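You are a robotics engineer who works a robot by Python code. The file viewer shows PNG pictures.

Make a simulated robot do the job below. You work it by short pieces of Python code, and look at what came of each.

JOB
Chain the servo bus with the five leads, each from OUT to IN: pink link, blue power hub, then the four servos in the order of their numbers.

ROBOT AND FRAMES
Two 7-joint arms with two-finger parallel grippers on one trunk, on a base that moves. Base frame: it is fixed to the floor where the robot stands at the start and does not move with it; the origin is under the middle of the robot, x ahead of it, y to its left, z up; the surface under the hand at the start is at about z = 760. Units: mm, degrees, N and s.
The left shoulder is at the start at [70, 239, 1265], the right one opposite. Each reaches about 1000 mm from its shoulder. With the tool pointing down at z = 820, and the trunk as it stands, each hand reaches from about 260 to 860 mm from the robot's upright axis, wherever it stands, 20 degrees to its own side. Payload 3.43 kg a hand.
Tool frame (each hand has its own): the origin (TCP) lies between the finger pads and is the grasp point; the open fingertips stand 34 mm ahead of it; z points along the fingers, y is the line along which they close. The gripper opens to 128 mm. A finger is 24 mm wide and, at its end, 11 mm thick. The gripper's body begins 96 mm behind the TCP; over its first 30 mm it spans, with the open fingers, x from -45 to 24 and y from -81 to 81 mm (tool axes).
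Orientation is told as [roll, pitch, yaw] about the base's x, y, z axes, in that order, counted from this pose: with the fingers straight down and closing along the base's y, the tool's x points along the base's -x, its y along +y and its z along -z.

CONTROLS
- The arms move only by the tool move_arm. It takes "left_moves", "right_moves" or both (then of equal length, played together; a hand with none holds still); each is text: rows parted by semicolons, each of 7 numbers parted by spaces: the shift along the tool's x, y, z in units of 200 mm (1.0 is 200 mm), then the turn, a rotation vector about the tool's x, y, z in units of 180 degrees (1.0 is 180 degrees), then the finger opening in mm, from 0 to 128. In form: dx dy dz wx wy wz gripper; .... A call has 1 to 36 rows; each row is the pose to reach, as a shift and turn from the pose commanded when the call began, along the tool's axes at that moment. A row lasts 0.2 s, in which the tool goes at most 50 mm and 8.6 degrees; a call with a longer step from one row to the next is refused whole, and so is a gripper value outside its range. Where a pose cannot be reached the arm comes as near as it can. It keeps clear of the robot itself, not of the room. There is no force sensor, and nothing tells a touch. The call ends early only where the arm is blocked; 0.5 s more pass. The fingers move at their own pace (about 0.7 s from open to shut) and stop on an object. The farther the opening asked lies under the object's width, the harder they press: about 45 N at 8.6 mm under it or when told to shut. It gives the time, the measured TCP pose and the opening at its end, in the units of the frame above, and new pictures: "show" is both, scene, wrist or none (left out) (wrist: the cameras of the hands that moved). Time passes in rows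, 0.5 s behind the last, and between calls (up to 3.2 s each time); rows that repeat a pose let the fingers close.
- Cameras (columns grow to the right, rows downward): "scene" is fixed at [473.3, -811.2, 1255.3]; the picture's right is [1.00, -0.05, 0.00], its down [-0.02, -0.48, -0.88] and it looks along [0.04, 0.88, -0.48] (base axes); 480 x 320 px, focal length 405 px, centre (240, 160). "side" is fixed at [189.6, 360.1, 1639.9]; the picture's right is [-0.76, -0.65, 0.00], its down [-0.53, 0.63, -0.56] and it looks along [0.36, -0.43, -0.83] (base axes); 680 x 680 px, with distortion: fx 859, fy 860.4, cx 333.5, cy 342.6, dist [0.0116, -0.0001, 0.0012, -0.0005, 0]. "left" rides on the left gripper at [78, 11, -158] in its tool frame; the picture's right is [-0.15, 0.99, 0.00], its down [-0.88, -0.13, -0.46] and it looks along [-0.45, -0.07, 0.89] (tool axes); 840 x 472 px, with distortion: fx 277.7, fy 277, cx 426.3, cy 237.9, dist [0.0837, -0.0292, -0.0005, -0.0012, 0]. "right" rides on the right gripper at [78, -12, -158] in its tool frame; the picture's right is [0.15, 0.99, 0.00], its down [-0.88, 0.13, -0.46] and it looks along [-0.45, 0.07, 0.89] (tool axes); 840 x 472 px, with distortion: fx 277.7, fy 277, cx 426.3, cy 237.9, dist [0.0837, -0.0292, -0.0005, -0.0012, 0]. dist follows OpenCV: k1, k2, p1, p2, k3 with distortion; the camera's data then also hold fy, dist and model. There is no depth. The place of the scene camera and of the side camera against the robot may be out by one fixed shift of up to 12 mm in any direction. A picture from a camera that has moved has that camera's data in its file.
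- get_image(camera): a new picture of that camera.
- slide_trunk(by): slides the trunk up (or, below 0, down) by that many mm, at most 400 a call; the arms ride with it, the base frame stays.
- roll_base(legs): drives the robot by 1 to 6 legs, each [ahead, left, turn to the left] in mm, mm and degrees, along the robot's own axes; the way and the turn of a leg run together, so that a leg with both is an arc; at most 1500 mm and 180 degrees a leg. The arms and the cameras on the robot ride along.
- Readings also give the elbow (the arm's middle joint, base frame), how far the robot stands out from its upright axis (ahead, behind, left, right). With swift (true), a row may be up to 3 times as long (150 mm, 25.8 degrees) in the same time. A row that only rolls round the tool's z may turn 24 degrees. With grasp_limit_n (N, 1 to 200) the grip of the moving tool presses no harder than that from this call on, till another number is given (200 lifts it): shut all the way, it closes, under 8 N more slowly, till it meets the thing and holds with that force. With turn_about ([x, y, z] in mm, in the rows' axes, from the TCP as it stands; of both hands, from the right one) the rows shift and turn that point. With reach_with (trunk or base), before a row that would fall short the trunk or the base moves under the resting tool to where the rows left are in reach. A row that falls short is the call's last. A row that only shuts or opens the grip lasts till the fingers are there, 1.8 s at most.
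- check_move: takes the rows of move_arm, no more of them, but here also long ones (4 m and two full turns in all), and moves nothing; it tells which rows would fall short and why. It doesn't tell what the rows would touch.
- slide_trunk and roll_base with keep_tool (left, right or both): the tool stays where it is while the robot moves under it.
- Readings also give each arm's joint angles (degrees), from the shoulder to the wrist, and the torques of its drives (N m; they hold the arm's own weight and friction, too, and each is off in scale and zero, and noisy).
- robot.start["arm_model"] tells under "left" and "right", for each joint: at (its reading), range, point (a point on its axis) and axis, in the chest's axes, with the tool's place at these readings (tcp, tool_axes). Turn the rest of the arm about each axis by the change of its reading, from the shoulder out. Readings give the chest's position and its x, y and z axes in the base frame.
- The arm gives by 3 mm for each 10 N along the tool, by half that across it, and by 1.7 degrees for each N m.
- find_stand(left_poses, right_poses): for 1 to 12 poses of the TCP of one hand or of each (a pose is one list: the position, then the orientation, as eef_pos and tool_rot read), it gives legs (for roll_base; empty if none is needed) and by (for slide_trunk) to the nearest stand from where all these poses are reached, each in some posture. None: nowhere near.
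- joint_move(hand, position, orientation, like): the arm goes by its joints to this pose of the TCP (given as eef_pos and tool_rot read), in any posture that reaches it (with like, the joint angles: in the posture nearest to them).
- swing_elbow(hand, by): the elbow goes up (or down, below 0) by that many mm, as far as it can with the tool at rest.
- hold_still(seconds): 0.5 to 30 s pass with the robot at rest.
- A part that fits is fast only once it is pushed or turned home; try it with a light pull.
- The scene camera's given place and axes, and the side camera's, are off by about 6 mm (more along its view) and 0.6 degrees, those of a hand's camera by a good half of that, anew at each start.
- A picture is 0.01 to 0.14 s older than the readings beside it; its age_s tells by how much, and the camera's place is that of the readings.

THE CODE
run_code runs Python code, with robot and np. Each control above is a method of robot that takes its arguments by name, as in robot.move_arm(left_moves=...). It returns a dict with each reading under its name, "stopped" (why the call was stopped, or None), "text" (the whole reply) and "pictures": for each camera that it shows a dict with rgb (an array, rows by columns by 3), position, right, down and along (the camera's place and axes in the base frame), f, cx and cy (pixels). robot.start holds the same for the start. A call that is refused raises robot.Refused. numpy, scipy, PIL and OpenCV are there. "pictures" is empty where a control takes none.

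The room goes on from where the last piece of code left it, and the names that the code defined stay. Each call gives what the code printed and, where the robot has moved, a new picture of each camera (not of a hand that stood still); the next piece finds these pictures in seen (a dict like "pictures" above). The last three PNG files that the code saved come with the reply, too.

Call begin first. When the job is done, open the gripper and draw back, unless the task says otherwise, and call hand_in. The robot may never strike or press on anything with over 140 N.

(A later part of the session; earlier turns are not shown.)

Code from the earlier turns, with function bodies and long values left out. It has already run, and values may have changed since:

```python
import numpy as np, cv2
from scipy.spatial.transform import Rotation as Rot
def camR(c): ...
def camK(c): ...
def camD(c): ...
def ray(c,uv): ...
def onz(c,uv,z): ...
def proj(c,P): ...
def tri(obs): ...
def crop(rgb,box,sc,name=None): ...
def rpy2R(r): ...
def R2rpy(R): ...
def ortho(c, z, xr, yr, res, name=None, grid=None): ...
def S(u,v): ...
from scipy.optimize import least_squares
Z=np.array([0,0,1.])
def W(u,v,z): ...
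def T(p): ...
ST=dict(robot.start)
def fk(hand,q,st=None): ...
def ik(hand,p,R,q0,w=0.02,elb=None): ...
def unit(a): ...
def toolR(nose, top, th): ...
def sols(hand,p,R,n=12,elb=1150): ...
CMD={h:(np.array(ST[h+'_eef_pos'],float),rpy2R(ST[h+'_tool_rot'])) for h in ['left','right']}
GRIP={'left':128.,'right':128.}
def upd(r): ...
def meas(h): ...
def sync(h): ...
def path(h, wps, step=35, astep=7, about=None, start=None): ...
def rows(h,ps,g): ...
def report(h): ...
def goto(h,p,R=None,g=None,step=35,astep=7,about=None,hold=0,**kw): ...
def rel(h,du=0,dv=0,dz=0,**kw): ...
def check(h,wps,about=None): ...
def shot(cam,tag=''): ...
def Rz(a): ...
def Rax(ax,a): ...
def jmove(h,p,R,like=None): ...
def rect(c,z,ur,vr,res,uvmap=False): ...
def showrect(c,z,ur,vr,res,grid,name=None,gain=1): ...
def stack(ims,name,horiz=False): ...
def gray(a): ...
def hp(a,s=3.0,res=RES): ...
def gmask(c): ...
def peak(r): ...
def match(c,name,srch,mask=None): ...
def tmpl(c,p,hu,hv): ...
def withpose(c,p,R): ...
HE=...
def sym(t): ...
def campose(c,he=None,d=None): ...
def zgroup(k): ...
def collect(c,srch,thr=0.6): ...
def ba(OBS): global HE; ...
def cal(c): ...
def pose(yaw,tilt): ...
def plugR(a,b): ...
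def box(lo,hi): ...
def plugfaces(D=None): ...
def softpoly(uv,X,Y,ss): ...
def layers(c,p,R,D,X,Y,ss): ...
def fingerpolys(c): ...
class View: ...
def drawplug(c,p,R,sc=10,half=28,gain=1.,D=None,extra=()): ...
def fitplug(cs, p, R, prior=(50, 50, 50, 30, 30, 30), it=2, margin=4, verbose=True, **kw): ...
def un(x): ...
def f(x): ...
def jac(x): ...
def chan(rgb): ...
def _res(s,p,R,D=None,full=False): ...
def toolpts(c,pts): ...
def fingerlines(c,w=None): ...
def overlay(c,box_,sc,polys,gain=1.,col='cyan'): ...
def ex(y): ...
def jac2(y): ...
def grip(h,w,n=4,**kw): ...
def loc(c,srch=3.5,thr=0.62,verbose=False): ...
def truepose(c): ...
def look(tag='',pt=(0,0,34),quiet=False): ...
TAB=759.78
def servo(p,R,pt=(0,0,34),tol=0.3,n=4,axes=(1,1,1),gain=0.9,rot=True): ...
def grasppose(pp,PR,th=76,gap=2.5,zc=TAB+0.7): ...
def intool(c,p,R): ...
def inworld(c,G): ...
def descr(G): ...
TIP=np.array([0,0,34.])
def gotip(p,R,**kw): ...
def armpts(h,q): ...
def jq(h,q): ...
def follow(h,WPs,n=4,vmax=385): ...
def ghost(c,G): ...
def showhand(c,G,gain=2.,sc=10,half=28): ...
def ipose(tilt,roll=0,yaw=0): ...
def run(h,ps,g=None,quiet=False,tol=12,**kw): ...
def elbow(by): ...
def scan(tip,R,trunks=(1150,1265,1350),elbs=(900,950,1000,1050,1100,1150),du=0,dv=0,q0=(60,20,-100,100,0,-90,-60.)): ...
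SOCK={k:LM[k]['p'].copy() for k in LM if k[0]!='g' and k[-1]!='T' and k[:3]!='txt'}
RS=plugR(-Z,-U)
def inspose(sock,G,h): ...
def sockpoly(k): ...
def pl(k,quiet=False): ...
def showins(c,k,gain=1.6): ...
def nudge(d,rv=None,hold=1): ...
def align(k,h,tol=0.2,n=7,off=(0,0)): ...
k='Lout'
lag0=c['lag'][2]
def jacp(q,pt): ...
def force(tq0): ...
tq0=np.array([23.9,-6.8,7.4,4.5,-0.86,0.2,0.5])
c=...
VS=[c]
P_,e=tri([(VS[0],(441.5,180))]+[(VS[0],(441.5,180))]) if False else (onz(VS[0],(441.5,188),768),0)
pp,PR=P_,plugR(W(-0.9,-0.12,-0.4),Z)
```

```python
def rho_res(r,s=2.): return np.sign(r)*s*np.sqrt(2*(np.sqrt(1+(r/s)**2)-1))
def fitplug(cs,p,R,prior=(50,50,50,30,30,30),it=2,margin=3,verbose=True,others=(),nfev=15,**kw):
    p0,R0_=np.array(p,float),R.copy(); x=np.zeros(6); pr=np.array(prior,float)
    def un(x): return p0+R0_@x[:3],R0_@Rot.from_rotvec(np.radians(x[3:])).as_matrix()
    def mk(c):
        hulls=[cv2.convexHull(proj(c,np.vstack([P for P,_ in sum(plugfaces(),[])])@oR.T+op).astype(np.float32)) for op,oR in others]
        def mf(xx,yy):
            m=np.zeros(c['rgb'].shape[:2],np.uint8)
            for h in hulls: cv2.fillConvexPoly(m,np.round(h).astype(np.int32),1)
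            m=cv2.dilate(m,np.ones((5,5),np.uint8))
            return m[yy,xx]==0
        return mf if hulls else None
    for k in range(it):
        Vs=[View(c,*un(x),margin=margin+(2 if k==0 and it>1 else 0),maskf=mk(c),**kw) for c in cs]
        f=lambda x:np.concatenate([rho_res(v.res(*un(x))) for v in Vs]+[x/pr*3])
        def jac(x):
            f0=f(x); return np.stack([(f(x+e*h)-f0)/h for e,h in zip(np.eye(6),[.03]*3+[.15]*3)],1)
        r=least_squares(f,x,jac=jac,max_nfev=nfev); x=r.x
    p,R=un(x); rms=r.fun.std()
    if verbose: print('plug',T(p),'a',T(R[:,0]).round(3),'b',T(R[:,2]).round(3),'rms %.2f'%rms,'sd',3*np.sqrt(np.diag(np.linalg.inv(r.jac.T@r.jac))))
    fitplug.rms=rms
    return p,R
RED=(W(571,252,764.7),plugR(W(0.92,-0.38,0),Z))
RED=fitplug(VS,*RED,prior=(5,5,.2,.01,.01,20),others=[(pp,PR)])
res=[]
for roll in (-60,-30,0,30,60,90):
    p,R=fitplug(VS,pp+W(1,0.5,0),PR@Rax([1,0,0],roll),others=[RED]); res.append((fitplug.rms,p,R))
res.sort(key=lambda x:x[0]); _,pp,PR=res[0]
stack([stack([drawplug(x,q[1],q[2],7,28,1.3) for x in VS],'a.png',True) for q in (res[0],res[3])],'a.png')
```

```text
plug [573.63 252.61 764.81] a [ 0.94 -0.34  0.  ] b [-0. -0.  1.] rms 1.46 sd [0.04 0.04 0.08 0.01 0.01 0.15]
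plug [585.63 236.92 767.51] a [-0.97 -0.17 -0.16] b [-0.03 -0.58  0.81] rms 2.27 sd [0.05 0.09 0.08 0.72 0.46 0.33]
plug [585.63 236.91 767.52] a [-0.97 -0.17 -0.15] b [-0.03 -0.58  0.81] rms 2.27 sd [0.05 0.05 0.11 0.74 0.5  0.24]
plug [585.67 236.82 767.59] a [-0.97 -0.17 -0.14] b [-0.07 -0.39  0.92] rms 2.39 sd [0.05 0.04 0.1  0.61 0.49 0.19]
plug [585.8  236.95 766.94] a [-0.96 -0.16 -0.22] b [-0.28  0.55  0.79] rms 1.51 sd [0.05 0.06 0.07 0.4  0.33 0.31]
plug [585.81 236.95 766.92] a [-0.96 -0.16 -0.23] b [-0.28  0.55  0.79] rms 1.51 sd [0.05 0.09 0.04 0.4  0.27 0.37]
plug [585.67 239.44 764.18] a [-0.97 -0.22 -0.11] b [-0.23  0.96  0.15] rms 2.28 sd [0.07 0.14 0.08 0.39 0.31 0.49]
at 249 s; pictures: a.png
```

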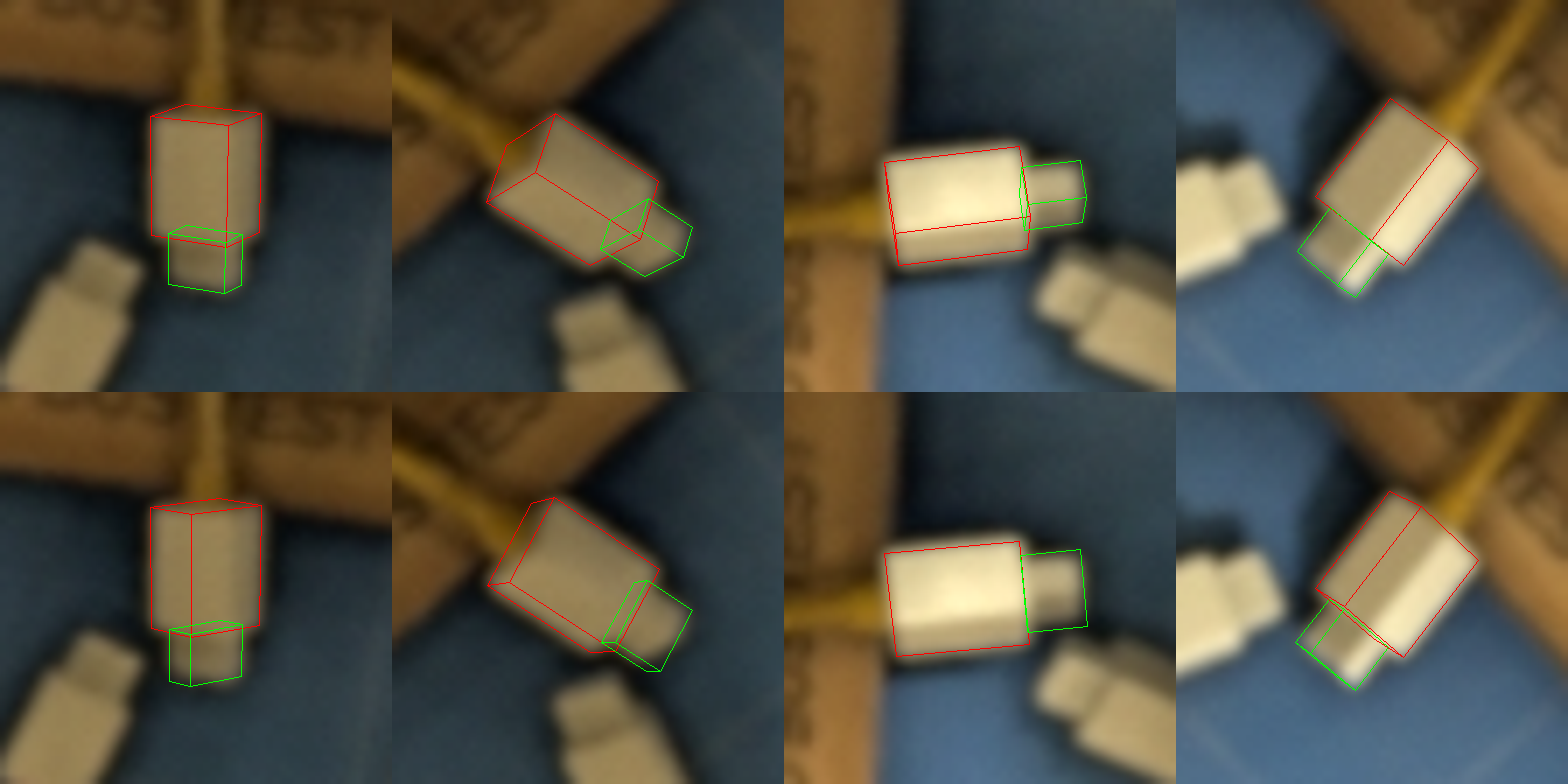

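```python
lib12=r'''
DEVV={'L':(300,788.1),'P':(215.1,792.1),'1':(130.2,806.1),'3':(45.3,806.1),'4':(-39.7,806.1),'2':(-124.7,806.1)}
OBST=[('table',(330,895),(-280,490),(700,TAB)),('board',(601,715),(-178,353),(700,770.2)),('wallL',(-1000,1000),(520,900),(0,3000)),('wallB',(915,1500),(-1000,1000),(0,3000))]
for d,(v,z) in DEVV.items():
    OBST.append((d,(635.5,684),(v-28.5,v+28.5),(700,z))); OBST.append((d+'tab',(622,697),(v-9,v+9),(700,775)))
    if d not in 'LP': OBST.append((d+'horn',(663,683),(v-10,v+10),(700,z+7)))
SEATED=[]
def gpoints(w):
    P=[]
    for sg in(-1,1):
        for z in list(np.arange(34,-10,-2.))+list(np.arange(-10,-97,-6.)):
            th=11 if z>-9 else 18
            for x in np.arange(-12,12.1,2):
                for y in (0,th/2,th): P.append((x,sg*(w/2+y),z))
    for x in(-45,-20,0,24):
        for y in np.arange(-95,96,9.5):
            for z in(-96,-126,-160): P.append((x,y,z))
    for x in(60,100):
        for y in(-32,10):
            for z in(-140,-185): P.append((x,y,z))
    for a in np.arange(0,6.28,0.4):
        for z in(-190,-236,-280): P.append((60*np.cos(a),60*np.sin(a),z))
    return np.array(P)
def clear(p,R,w,plugs=(),top=3,skip=()):
    Pw=gpoints(w)@R.T+p; P=T(Pw); out=[]
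    ob=OBST+[(k,(651.5,661),(SOCK[k][1]-6.5,SOCK[k][1]+6.5),(700,SOCK[k][2]+17.4)) for k in SEATED if k not in skip]
    def sd(Q,lo,hi):
        d=np.maximum(lo-Q,Q-hi); return (np.linalg.norm(np.maximum(d,0),axis=1)+np.minimum(d.max(1),0)).min()
    for n,*b in ob:
        b=np.array(b,float); out.append((round(float(sd(P,b[:,0],b[:,1])),1),n))
    for i,(pp_,PR_) in enumerate(plugs):
        Q=(Pw-pp_)@PR_; out.append((round(float(min(sd(Q,np.array([-17.4,-6.5,-4.7]),np.array([0,6.5,4.7])),sd(Q,np.array([0,-5,-2.5]),np.array([7.8,5,2.5])))),1),'plug%d'%i))
    return sorted(out)[:top]
C2=np.array([-12,0,34.])
'''
open('lib12.py','w').write(lib12); exec(lib12)
SEATED=['Lout']
ah=unit(PR[:,0]*[1,1,0])
for tilt in (25,35):
  for da in (-2,0,2):
    for zc in (761,762.5):
        R=toolR(ah,Z,90+tilt); c2=pp+ah*da; c2[2]=zc; p=c2-R@C2
        print(tilt,da,zc,clear(p,R,21,[(pp,PR),RED],4))
```

```text
25 -2 761 [(-2.8, 'board'), (0.7, 'plug1'), (1.2, 'table'), (2.5, 'plug0')]
25 -2 762.5 [(-1.8, 'board'), (0.9, 'plug1'), (2.5, 'plug0'), (2.7, 'table')]
25 0 761 [(-2.4, 'board'), (-0.9, 'plug1'), (1.2, 'table'), (2.5, 'plug0')]
25 0 762.5 [(-0.9, 'board'), (-0.3, 'plug1'), (2.5, 'plug0'), (2.7, 'table')]
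25 2 761 [(-2.1, 'plug1'), (-1.6, 'board'), (1.2, 'table'), (2.5, 'plug0')]
25 2 762.5 [(-1.3, 'plug1'), (-0.7, 'board'), (2.5, 'plug0'), (2.7, 'table')]
35 -2 761 [(-1.2, 'board'), (-0.1, 'plug1'), (1.2, 'table'), (2.5, 'plug0')]
35 -2 762.5 [(-0.0, 'board'), (0.1, 'plug1'), (2.5, 'plug0'), (2.7, 'table')]
35 0 761 [(-1.4, 'plug1'), (-0.0, 'board'), (1.2, 'table'), (2.5, 'plug0')]
35 0 762.5 [(-0.9, 'plug1'), (0.5, 'board'), (2.5, 'plug0'), (2.7, 'table')]
35 2 761 [(-2.0, 'plug1'), (0.7, 'board'), (1.2, 'table'), (2.5, 'plug0')]
35 2 762.5 [(-1.6, 'plug1'), (1.6, 'board'), (2.5, 'plug0'), (2.7, 'table')]
at 249 s; pictures: none, as the robot has not moved
```

```python
R=pose(0,0)
print(clear(W(559,230,762)-R@TIP,R,0,[(pp,PR),RED],4),clear(W(552,272,762)-R@TIP,R,0,[(pp,PR)],4))
gotip(W(559,230,800),R,g=0,step=15,astep=5,hold=2)
c=look()
gotip(W(559,230,762.3),R,step=8,hold=1)
gotip(W(552,272,762.3),R,step=6)
gotip(W(552,266,830),R,step=12)
gotip(W(575,240,835),pose(0,25),g=21,step=12,astep=4,hold=2)
c=look(); crop(c['rgb'],(300,60,560,280),5,'b.png')
```

```text
[(2.2, 'table'), (5.5, 'plug1'), (6.6, 'plug0'), (30.0, 'board')] [(2.2, 'table'), (24.1, 'plug0'), (37.0, 'board'), (58.5, 'Ltab')]
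right uvz [558.1 230.6 833.1] err [-0.9  0.6 -0.9] rot [0.1  0.2  0.21] w 0.1 q [ 64.   4. -84.  82.  64. -90. -89.] elb [ 533. -107. 1089.]
#88 n=20 e=0.11 pt [558.62 231.64 799.49] vs cmd [-0.38  1.64 -0.51] rot [0.09 0.35 0.19] sd [0.05 0.04 0.07]
right uvz [559.3 230.5 796. ] err [ 0.3  0.5 -0.3] rot [0.2  0.1  0.21] w 0.1 q [ 61.   4. -86.  78.  61. -86. -91.] elb [ 525. -103. 1068.]
right uvz [552.7 275.2 795.9] err [ 0.7  3.2 -0.4] rot [0.1  0.1  0.21] w 0.1 q [ 61.  -2. -86.  71.  61. -86. -92.] elb [ 513.  -62. 1073.]
right uvz [552.5 267.7 862.5] err [ 0.5  1.7 -1.5] rot [0.2  0.1  0.21] w 0.1 q [ 66.  -1. -82.  79.  65. -92. -89.] elb [ 531.  -71. 1103.]
right uvz [560.6 240.9 865.7] err [-0.   0.9 -0.1] rot [0.18 0.2  0.3 ] w 21.3 q [ 67.   2. -93.  95.  43. -96. -72.] elb [ 537.  -91. 1106.]
#89 n=25 e=0.08 pt [575.66 241.13 834.61] vs cmd [ 0.66  1.13 -0.39] rot [0.24 0.18 0.25] sd [0.07 0.06 0.09]
at 258 s; pictures: scene, right, side, b.png
```

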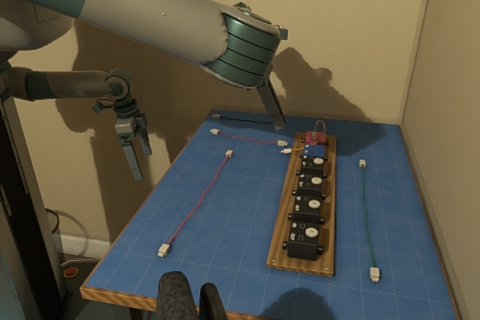

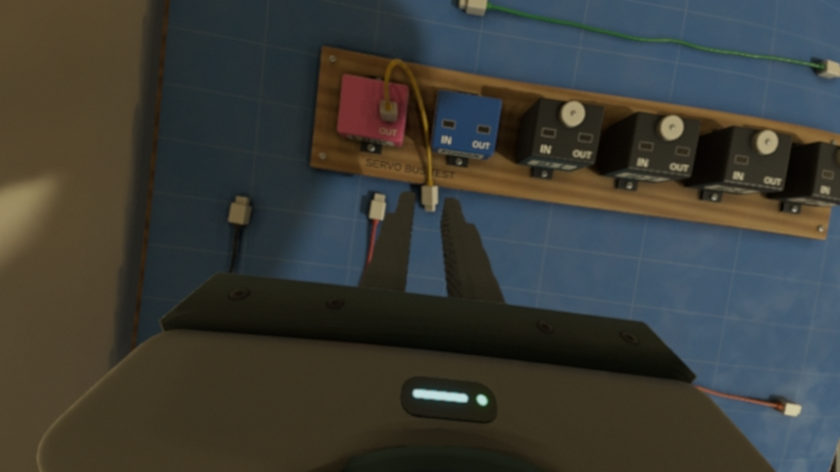

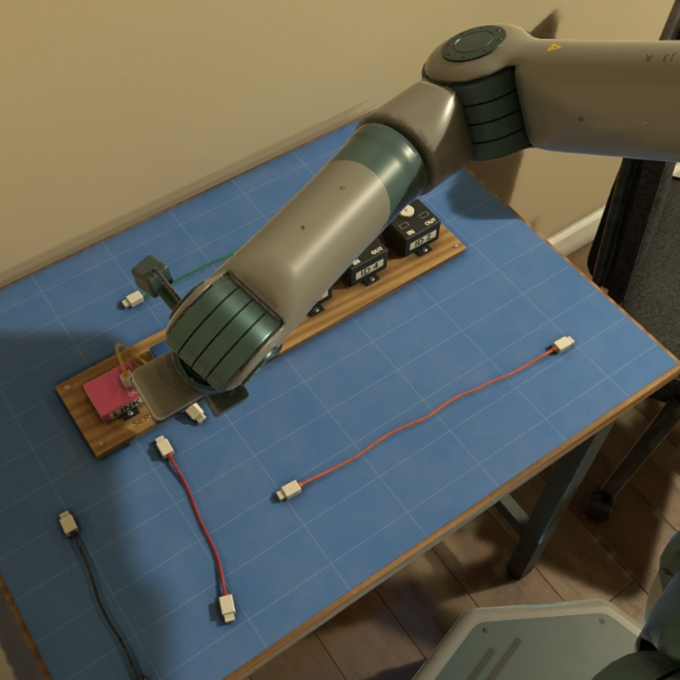

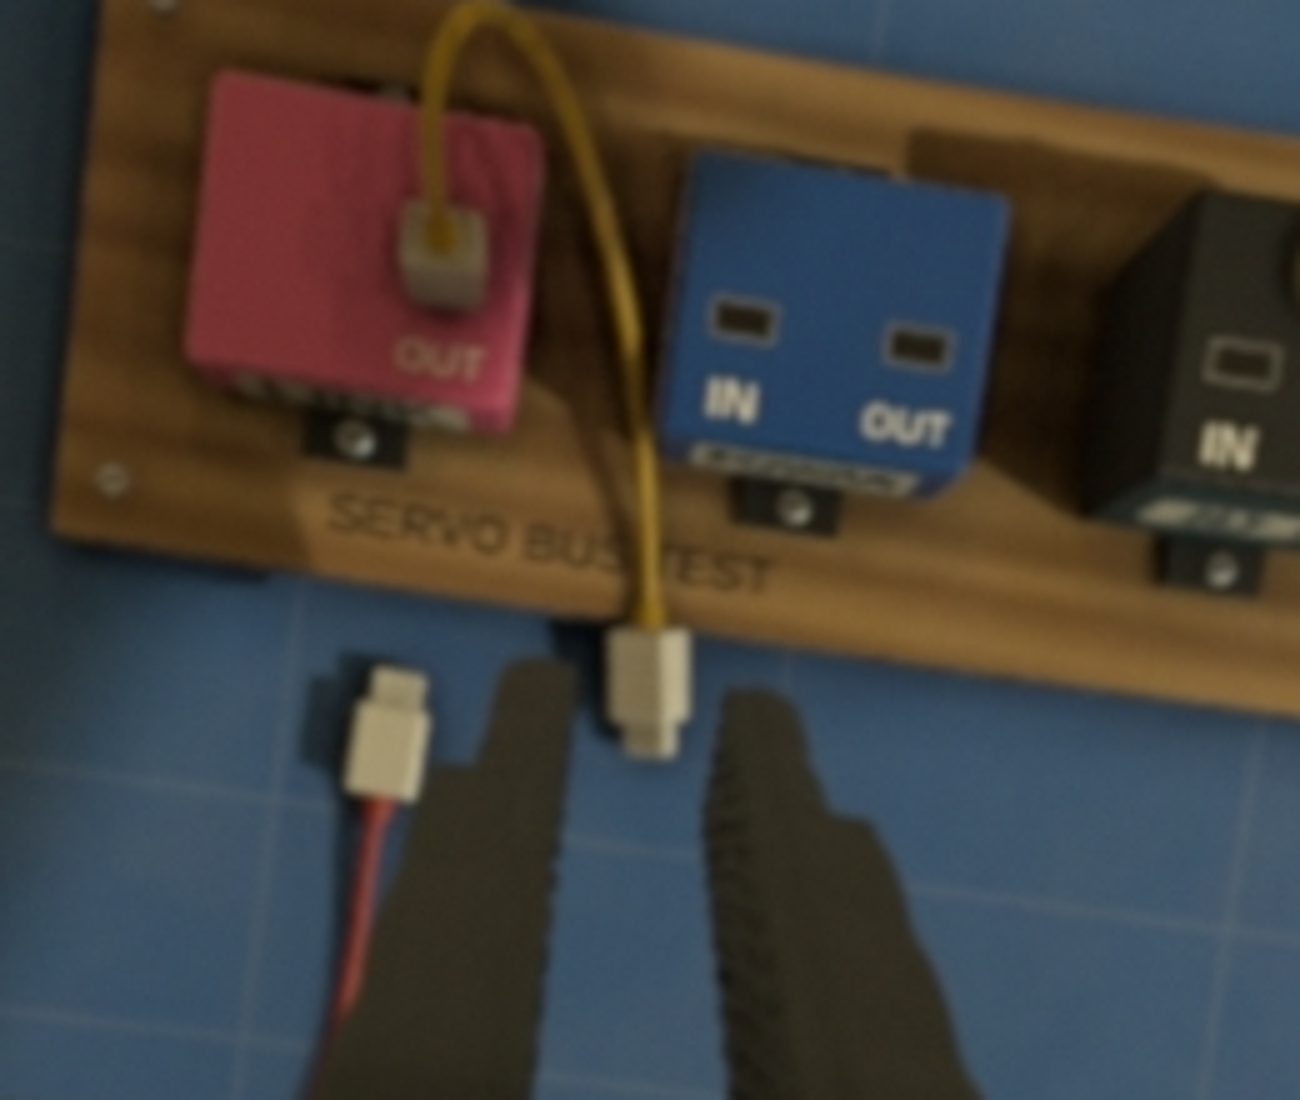

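```python
R=toolR(ah,Z,125); c2=pp+ah*2.5; c2[2]=761.6; p=c2-R@C2
print(clear(p,R,21,[(pp,PR)],4))
goto('right',p+Z*20,R,step=12,astep=4,hold=1)
c=servo(p+Z*20,R,tol=0.6,gain=0.7)
goto('right',CMD['right'][0]-Z*18,step=6,hold=1)
c=servo(p,R,tol=0.5,gain=0.7)
i1=drawplug(c,pp,PR,10,30,1.3,extra=fingerlines(c))
run('right',[CMD['right']]*8,0,grasp_limit_n=12)
c=look(); 
stack([i1,drawplug(c,pp,PR,10,30,1.3)],'a.png',True)
```

```text
[(1.3, 'board'), (1.8, 'table'), (2.5, 'plug0'), (15.7, 'Ptab')]
right uvz [573.  237.1 816.4] err [-0.8  2.2  0.1] rot [-0.1   0.08  0.28] w 21.3 q [  65.    3. -102.   95.   29.  -88.  -74.] elb [ 533. -101. 1086.]
  servo #90 n=25 err [ 0.83 -2.23 -0.06] rot [ 0.08 -0.05 -0.21]
  servo #91 n=25 err [-0.32 -0.2   1.19] rot [ 0.04 -0.05 -0.29]
  servo #92 n=25 err [-0.37  0.24  0.33] rot [ 0.05 -0.06 -0.3 ]
right uvz [574.7 234.8 798.6] err [ 0.6  1.5 -0.5] rot [-0.1   0.08  0.28] w 21.3 q [  64.    4. -103.   94.   28.  -87.  -74.] elb [ 531. -106. 1076.]
  servo #93 n=21 err [-0.71  0.43 -2.38] rot [ 0.07 -0.05 -0.27]
  servo #94 n=20 err [-0.1  -0.55 -0.29] rot [ 0.03 -0.04 -0.31]
  servo #95 n=20 err [ 0.05  0.   -0.41] rot [ 0.03 -0.05 -0.3 ]
right uvz [573.4 233.4 797.3] err [-0.2  0.2  0. ] rot [0.29 0.25 0.37] w 15.4 q [  63.    4. -103.   94.   28.  -86.  -74.] elb [ 527. -104. 1078.]
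#96 n=20 e=0.12 pt [592.68 238.06 768.83] vs cmd [-0.14  1.7  -0.58] rot [0.33 0.11 0.28] sd [0.04 0.05 0.06]
at 265 s; pictures: scene, right, side, a.png
```

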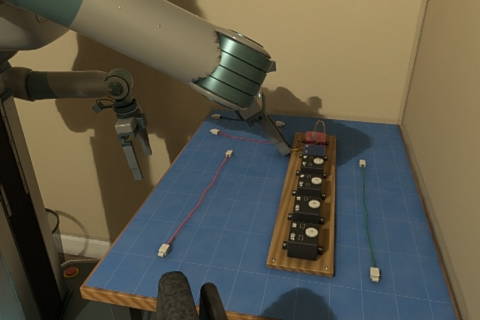

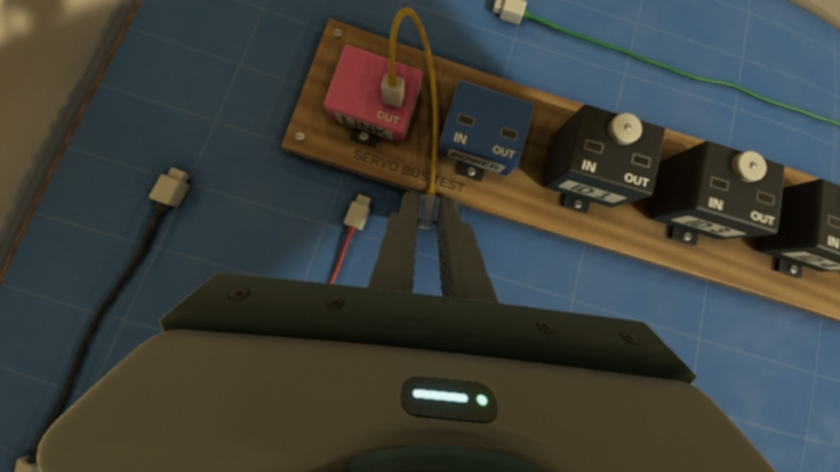

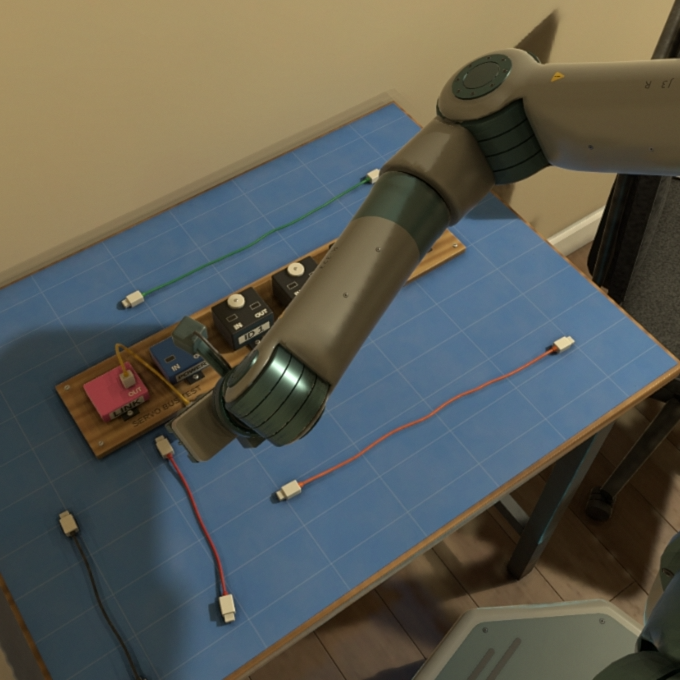

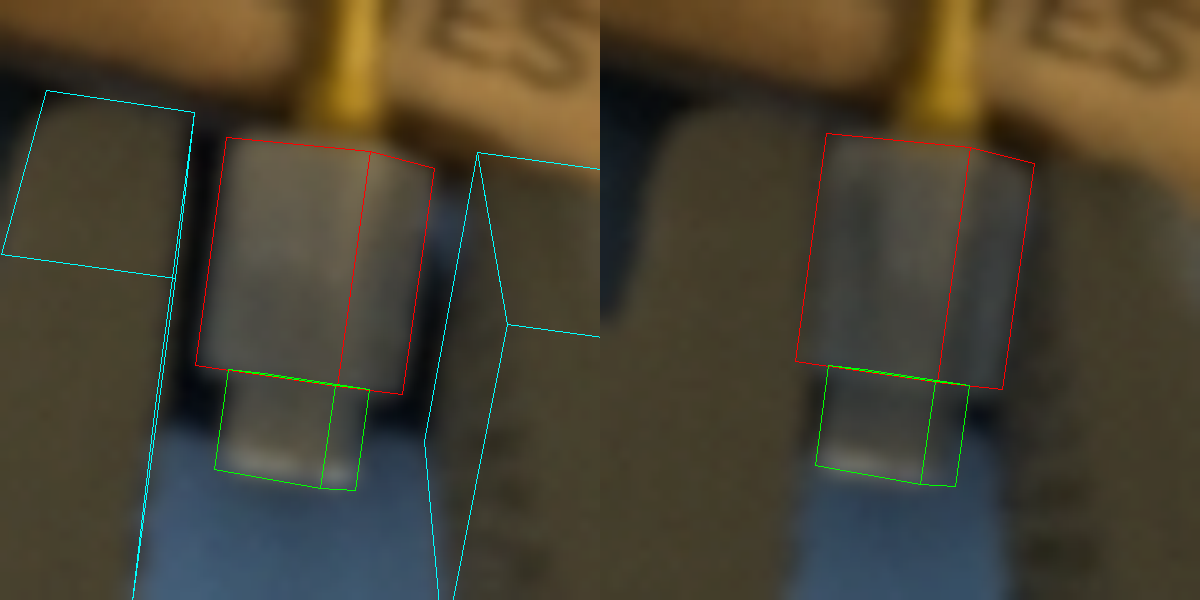

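```python
Gt=intool(c,pp,PR)
def carry(Gx,p_,R_,**kw):
    R=R_@Gx[1].T; return goto('right',p_-R@Gx[0],R,about=Gx[0],**kw)
def lowest(Gx,p_,R_,w,m=1.5):
    R=R_@Gx[1].T; p=p_-R@Gx[0]; zmin=(gpoints(w)@R.T+p)[:,2].min(); return p_+Z*(TAB+m-zmin)
carry(Gt,pp+W(-12,0,14),PR,step=5)
Rn=plugR(W(-1,-0.15,-0.05),Z)@Rax([1,0,0],-5)
pn=lowest(Gt,W(558,232,765),Rn,22); print(T(pn), T(Rn[:,2]))
carry(Gt,pn+Z*6,Rn,step=8,astep=3)
carry(Gt,pn,Rn,step=3,hold=3)
c=look(); cs_=shot('side'); csc=shot('scene')
stack([crop(c['rgb'],(320,0,560,240),3),crop(csc['rgb'],(250,90,370,190),7)],'a.png',True)
```

```text
right uvz [561.9 234.2 810.8] err [ 0.4 -0.4  0.1] rot [-0.04  0.15 -0.01] w 15.4 q [  64.    3. -103.   96.   28.  -89.  -73.] elb [ 530. -107. 1079.]
[558.   232.   779.22] [-0.04 -0.09  0.99]
right uvz [553.7 211.2 808.5] err [-0.8  1.1 -0.2] rot [ 0.39 -0.29  0.31] w 15.4 q [ 53.  26. -94. 107.  16. -46. -64.] elb [ 510. -282. 1034.]
right uvz [554.3 210.2 802.3] err [-0.2  0.1 -0.4] rot [ 0.3  -0.28  0.28] w 15.4 q [ 53.  26. -94. 106.  15. -45. -64.] elb [ 510. -279. 1034.]
#97 n=12 e=0.08 pt [565.76 233.66 778.87] vs cmd [ 0.61  0.8  -0.91] rot [ 0.28 -0.21  0.36] sd [0.06 0.05 0.16]
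at 272 s; pictures: scene, right, side, a.png
```

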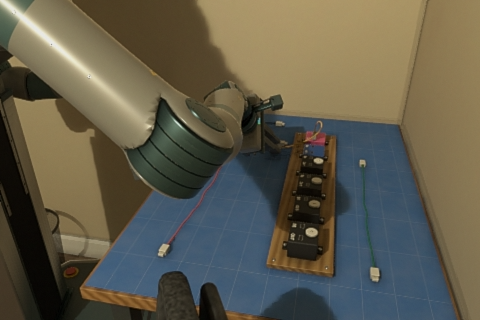

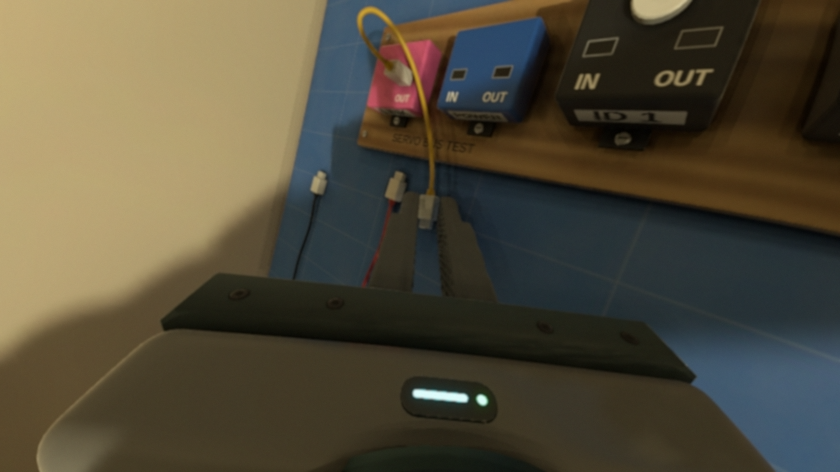

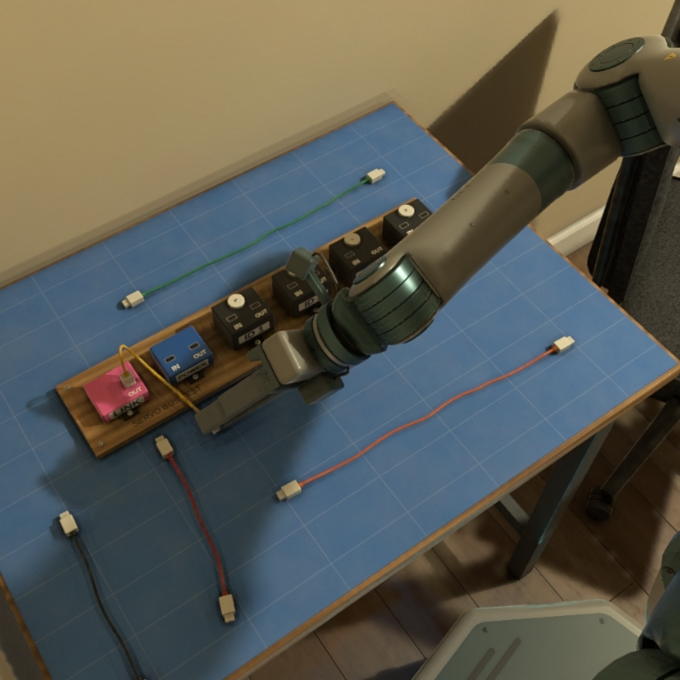

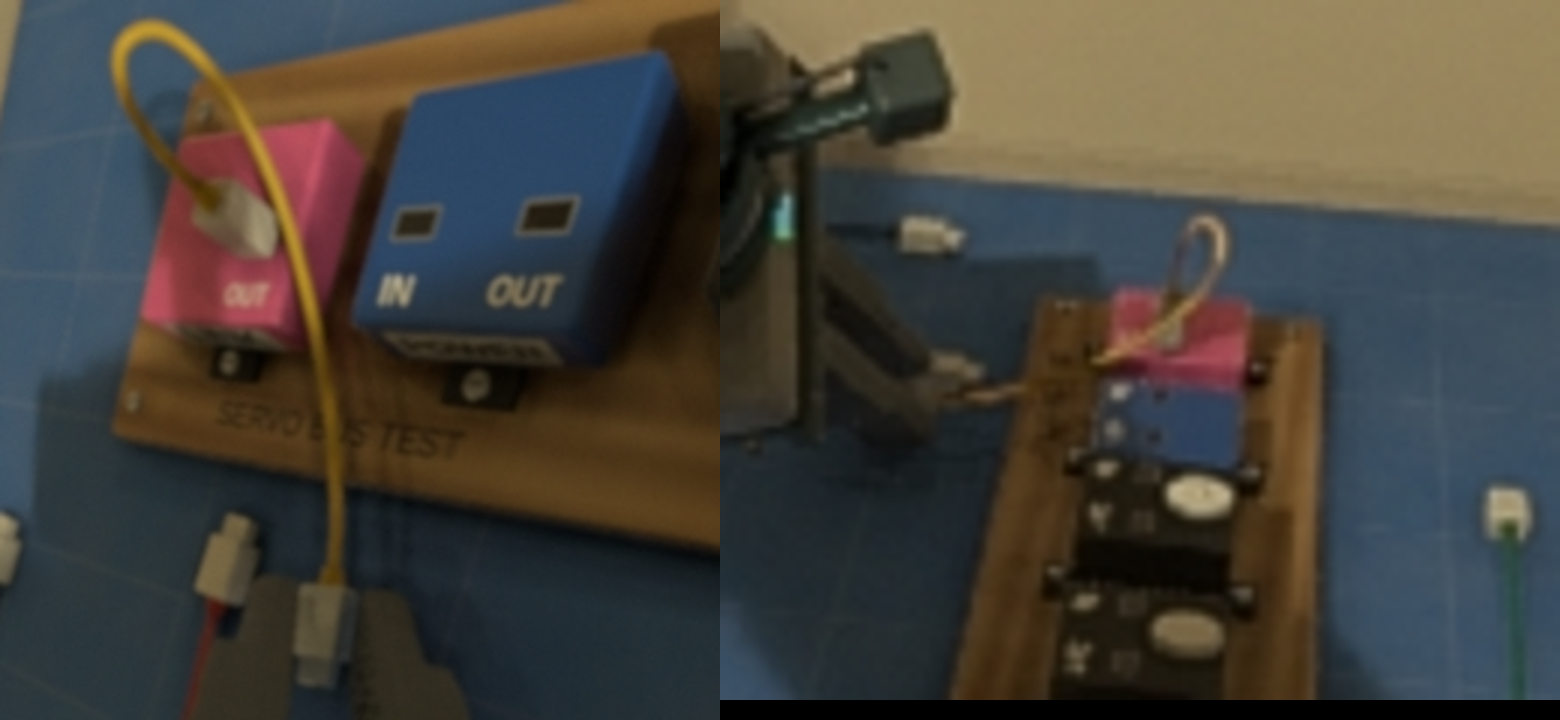

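```python
upd(robot.hold_still(seconds=4))
run('right',[CMD['right']]*6,[12,16,19,21,22,22],grasp_limit_n=200)
goto('right',CMD['right'][0]-CMD['right'][1][:,2]*25+Z*10,step=6)
def views(ctr,specs,g=110,z=830):
    out=[]
    for yaw,tilt in specs:
        R=pose(yaw,tilt); cam=R@HE[0]; tip=np.array(ctr,float).copy(); 
        d=unit(R@(TIP+[14,0,0]-HE[0])); tip=ctr-d*((z-ctr[2])/-d[2])-R@[14,0,0]
        gotip(tip,R,g=g,step=20,astep=5,hold=2,quiet=True); out.append(look(quiet=True))
    report('right'); return out
gotip(W(550,215,835),pose(5,25),step=15,astep=4)
VS=views(W(570,233,765),[(5,20),(-50,0),(-90,-20),(40,30)])
pp,PR=W(562,232,764.7),plugR(W(-1,-0.15,0),Z)
stack([drawplug(x,pp,PR,6,33,1.3) for x in VS],'a.png',True)
```

```text
right uvz [554.7 210.6 802.4] err [ 0.2  0.5 -0.3] rot [0.35 0.21 0.38] w 21.7 q [ 53.  26. -94. 106.  16. -45. -65.] elb [ 508. -278. 1034.]
right uvz [546.9 194.  829.3] err [ 0.2  0.6 -0.3] rot [0.35 0.21 0.38] w 21.7 q [ 55.  28. -94. 112.  17. -48. -64.] elb [ 512. -295. 1048.]
right uvz [535.7 215.7 866.3] err [-0.   2.   0.5] rot [0.44 0.14 0.12] w 21.7 q [ 70.   5. -99. 104.  45. -93. -69.] elb [ 553. -109. 1127.]
right uvz [535.1 208.9 851.3] err [ 1.   1.  -1.1] rot [0.2  0.03 0.21] w 110.2 q [  73.   13. -107.  111.   35.  -73.  -95.] elb [ 566. -169. 1141.]
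at 295 s; pictures: scene, right, side, a.png
```

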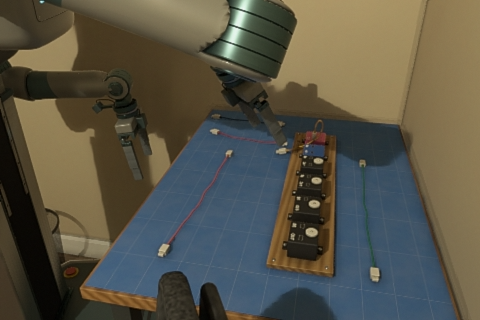

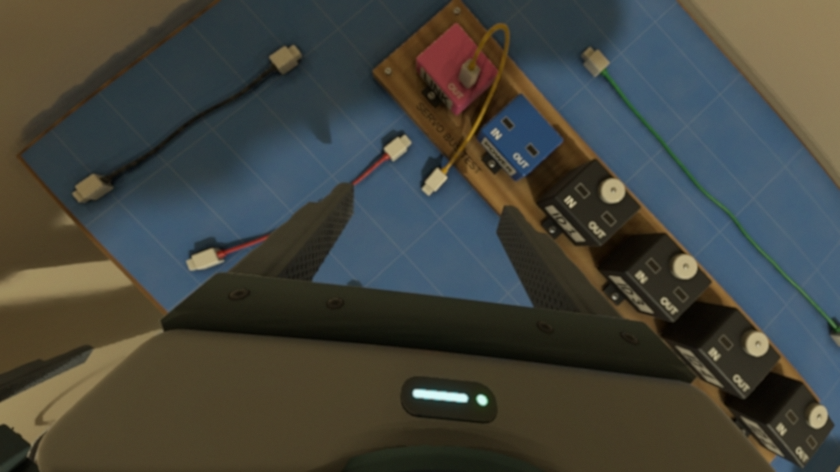

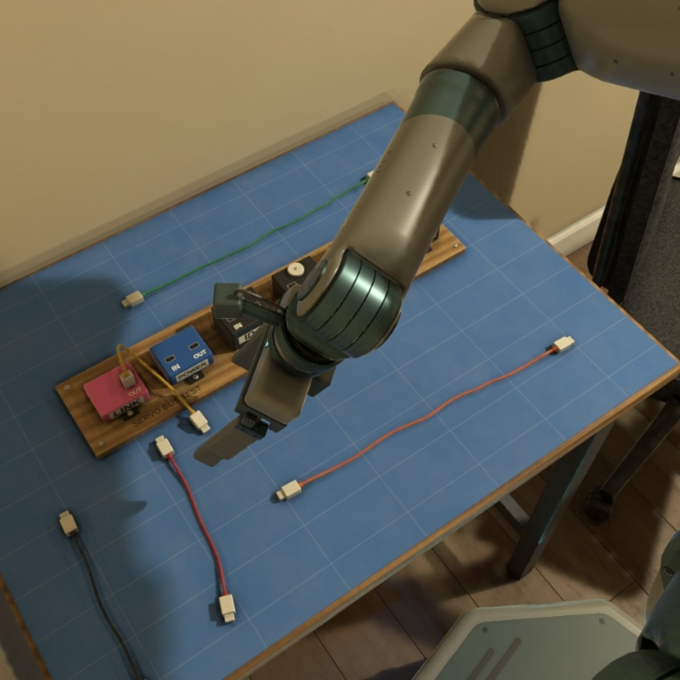

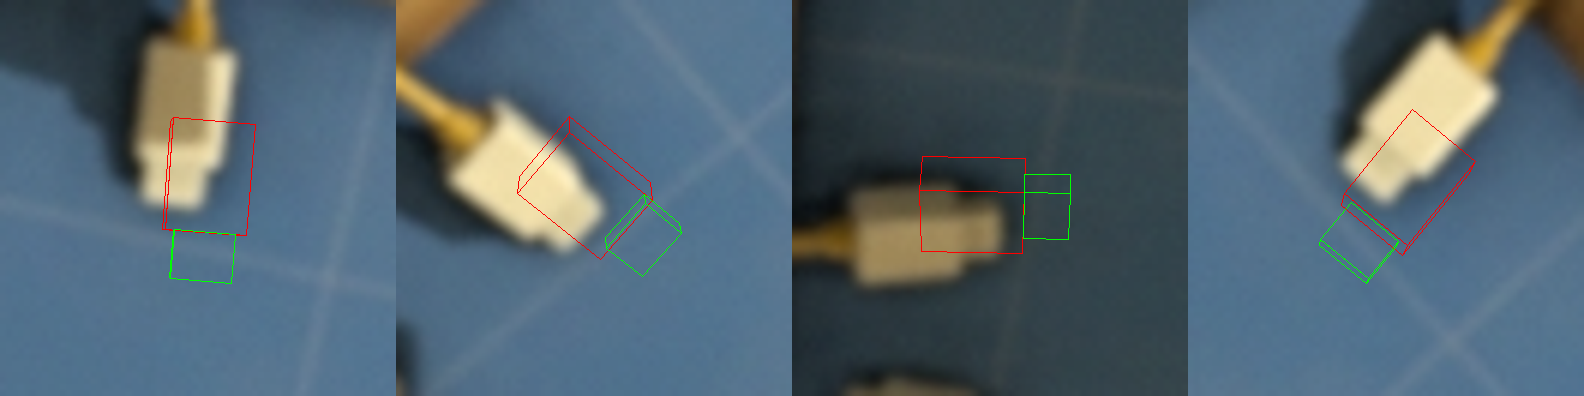

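```python
def multifit(VS,pp,PR,rolls=(-50,-20,0,20,50,90),**kw):
    res=[]
    for roll in rolls:
        p,R=fitplug(VS,pp,PR@Rax([1,0,0],roll),**kw); res.append((fitplug.rms,p,R))
    res.sort(key=lambda x:x[0]); return res
res=multifit(VS,W(574,236,766),plugR(W(-1,-0.17,-0.1),Z),rolls=(-25,0,25))
_,pp,PR=res[0]
stack([drawplug(x,pp,PR,7,28,1.1) for x in VS],'a.png',True)
```

```text
plug [572.87 238.92 764.76] a [-0.97 -0.08 -0.25] b [-0.24 -0.05  0.97] rms 1.84 sd [0.03 0.04 0.1  0.39 0.45 0.16]
plug [572.86 238.92 764.75] a [-0.97 -0.08 -0.24] b [-0.24 -0.04  0.97] rms 1.87 sd [0.03 0.03 0.1  0.4  0.43 0.18]
plug [572.87 238.92 764.75] a [-0.97 -0.08 -0.24] b [-0.24 -0.04  0.97] rms 1.87 sd [0.03 0.06 0.08 0.39 0.41 0.23]
at 295 s; pictures: a.png
```

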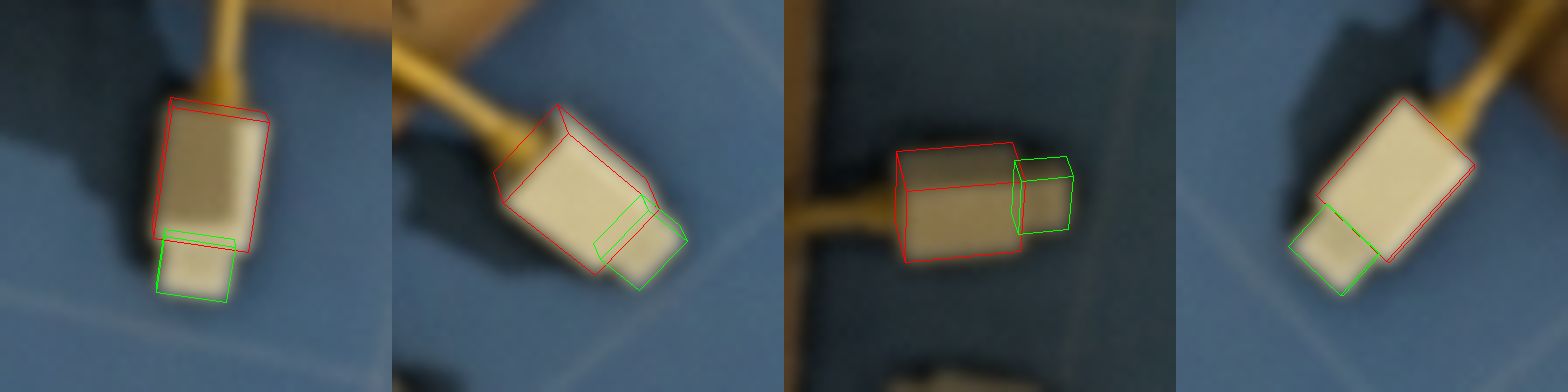

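```python
def gpose(pp,PR,th=76,gap=2.4,b2=-2.5):
    R=toolR(PR[:,0],PR[:,2],th); return pp+PR@[-gap,0,b2]-R@C2,R
p,R=gpose(pp,PR,76,2.3,-2.0); print(clear(p,R,19,[(pp,PR)],4))
def approach(p,R,w,up=20,tol=0.45):
    d=-R[:,2]
    goto('right',p+d*up+Z*25,R,g=w,step=20,astep=5,quiet=True)
    goto('right',p+d*up,R,step=10,hold=1)
    c=servo(p+d*up,R,tol=0.6,gain=0.7,n=3)
    goto('right',CMD['right'][0]-d*(up-2.5),step=6,hold=1,quiet=True)
    return servo(p,R,tol=tol,gain=0.7,n=5)
c=approach(p,R,19)
p2,R2=fitplug(VS+[c],pp,PR,it=1)
print(clear(c['vp'],c['vR'],19,[(pp,PR)],4))
descr(intool(c,pp,PR)); descr(intool(c,p2,R2))
drawplug(c,p2,R2,12,30,1.5,extra=fingerlines(c)).save('a.png'); cpre=c
```

```text
[(-0.2, 'board'), (3.0, 'plug0'), (3.1, 'table'), (20.8, 'Ptab')]
right uvz [586.1 239.9 817.2] err [-1.3  1.2 -0.2] rot [0.35 0.32 0.23] w 18.9 q [ 69.   3. -94.  75.  71. -78. -96.] elb [ 543.  -97. 1123.]
  servo #104 n=14 err [ 0.63 -2.18  0.38] rot [-0.21 -0.38 -0.24]
  servo #105 n=14 err [-0.64 -0.93 -0.25] rot [0.17 0.25 0.27]
  servo #106 n=14 err [ 0.53 -0.36  0.73] rot [-0.22  0.12 -0.21]
  servo #107 n=14 err [0.61 0.06 0.79] rot [-0.22  0.12 -0.21]
  servo #108 n=13 err [-0.24  0.42 -2.71] rot [-0.21  0.02 -0.19]
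  servo #109 n=13 err [-0.07  0.88 -0.59] rot [-0.23  0.07 -0.19]
  servo #110 n=13 err [-0.63  0.02 -0.47] rot [-0.23  0.05 -0.22]
  servo #111 n=13 err [-0.07  0.07 -0.42] rot [-0.23  0.07 -0.2 ]
plug [573.01 238.95 764.44] a [-0.96 -0.08 -0.27] b [-0.27 -0.04  0.96] rms 2.07 sd [0.04 0.03 0.07 0.36 0.36 0.16]
[(-0.4, 'board'), (2.9, 'plug0'), (3.4, 'table'), (20.6, 'Ptab')]
in hand: pos [-14.78  -0.12  33.02] th 76.08 a_y -0.14 b_y -0.26 C2(a,w,b) [-2.46  0.11 -1.62] C1 [-25.76   0.02  -7.39]
in hand: pos [-14.64  -0.13  33.33] th 74.85 a_y 0.01 b_y -0.72 C2(a,w,b) [-2.37  0.11 -1.33] C1 [-25.54   0.03  -7.61]
at 303 s; pictures: scene, right, side, a.png
```

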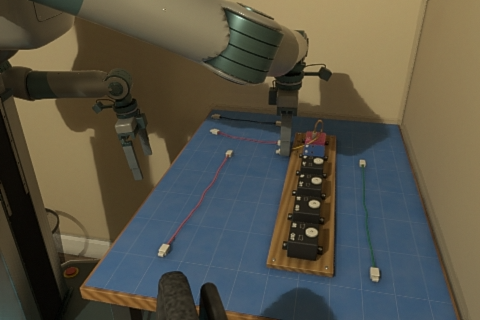

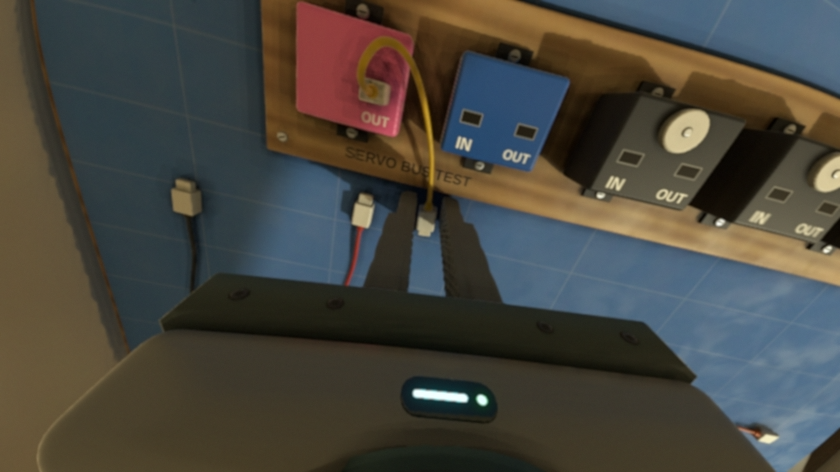

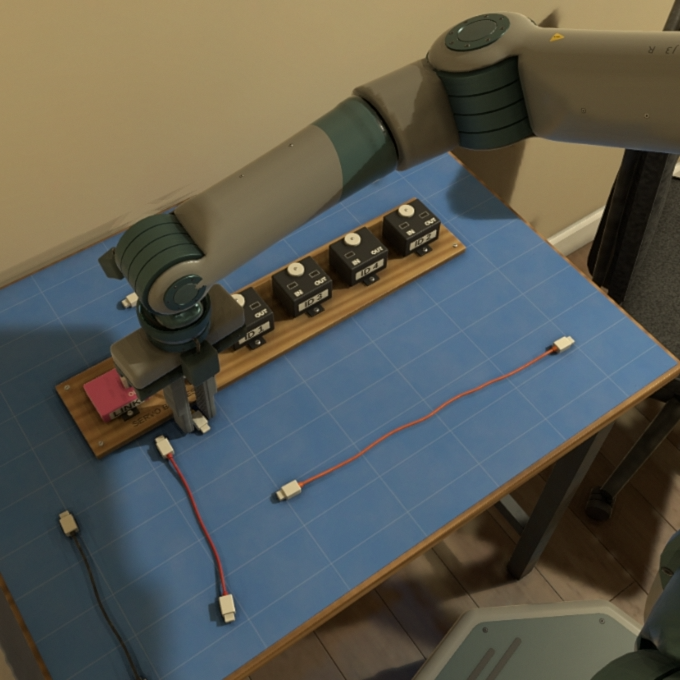

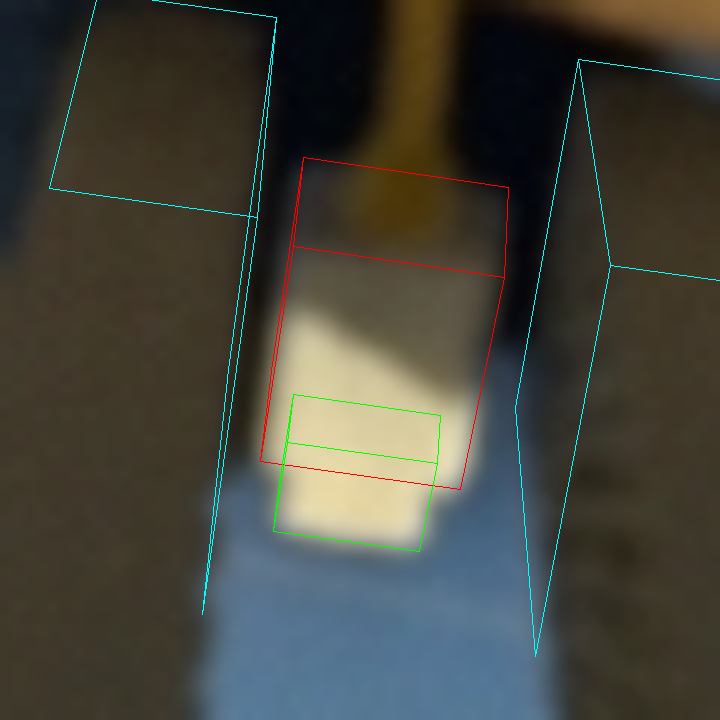

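```python
def flatG(Gx): return (Gx[0]*[1,0,1],plugR(Gx[1][:,0]*[1,0,1],Gx[1][:,2]*[1,0,1]))
def closeg():
    w=GRIP['right']; run('right',[CMD['right']]*9,[max(w-3.2,15.5),14,12,8,4,0,0,0,0])
G=flatG(intool(cpre,pp,PR))
closeg(); c1=look()
p_,R_=inworld(c1,G)
carry(G,p_+W(-3,0,20),R_,step=5,hold=1); c2=look()
Rm=Rot.from_rotvec(Rot.from_matrix(RS@R_.T).as_rotvec()*0.5).as_matrix()@R_
carry(G,W(600,228,815),Rm,step=8,astep=3); c3=look()
elbow(float(1020-ST['right_elbow'][2]))
carry(G,W(635,231,822),RS,step=8,astep=3,hold=1); c4=look()
stack([showhand(x,G,1.6,7) for x in (c1,c2,c3,c4)],'a.png',True)
```

```text
right uvz [587.2 238.1 799.5] err [0.1 0.3 1.6] rot [0.12 0.03 0.1 ] w 12.0 q [ 68.   3. -94.  74.  70. -77. -97.] elb [ 543.  -96. 1112.]
#112 n=12 e=0.17 pt [587.14 239.66 763.65] vs cmd [-0.09  1.03 -0.26] rot [0.13 0.16 0.17] sd [0.04 0.05 0.11]
right uvz [582.1 238.9 817.1] err [-1.9  0.2 -0.5] rot [-0.01 -0.13  0.03] w 12.0 q [ 70.   3. -95.  76.  72. -78. -95.] elb [ 548.  -97. 1124.]
#113 n=15 e=0.12 pt [583.64 240.56 782.82] vs cmd [-0.5   0.9  -0.83] rot [-0.02 -0.03 -0.02] sd [0.06 0.05 0.1 ]
right uvz [592.6 227.3 849. ] err [ 1.4 -0.3 -1.1] rot [ 0.14  0.07 -0.05] w 12.0 q [  73.    2. -108.   96.   35.  -90.  -63.] elb [ 552.  -85. 1138.]
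#114 n=29 e=0.09 pt [613.47 229.72 822.64] vs cmd [ 1.26  1.11 -0.72] rot [ 0.13 -0.06 -0.07] sd [0.05 0.06 0.06]
chest axes: [[1.0, -0.0028, -0.0017], [0.0028, 1.0, -0.0007], [0.0017, 0.0007, 1.0]]
right uvz [592.6 228.7 848.9] err [ 1.4  1.1 -1.2] rot [ 0.14  0.07 -0.05] w 12.0 q [  53.    4.  -84.   96.   15. -101.  -86.] elb [ 494. -115. 1020.]
right uvz [606.5 230.1 842.1] err [ 0.  -0.9 -2.2] rot [ 0.26 -0.22  0.38] w 12.0 q [  51.   -2. -104.   85.  -20. -106.  -71.] elb [ 468.  -84. 1000.]
#115 n=14 e=0.08 pt [639.75 231.48 835.69] vs cmd [ 0.25  0.48 -0.42] rot [ 0.3  -0.21  0.41] sd [0.12 0.07 0.1 ]
at 315 s; pictures: scene, right, side, a.png
```

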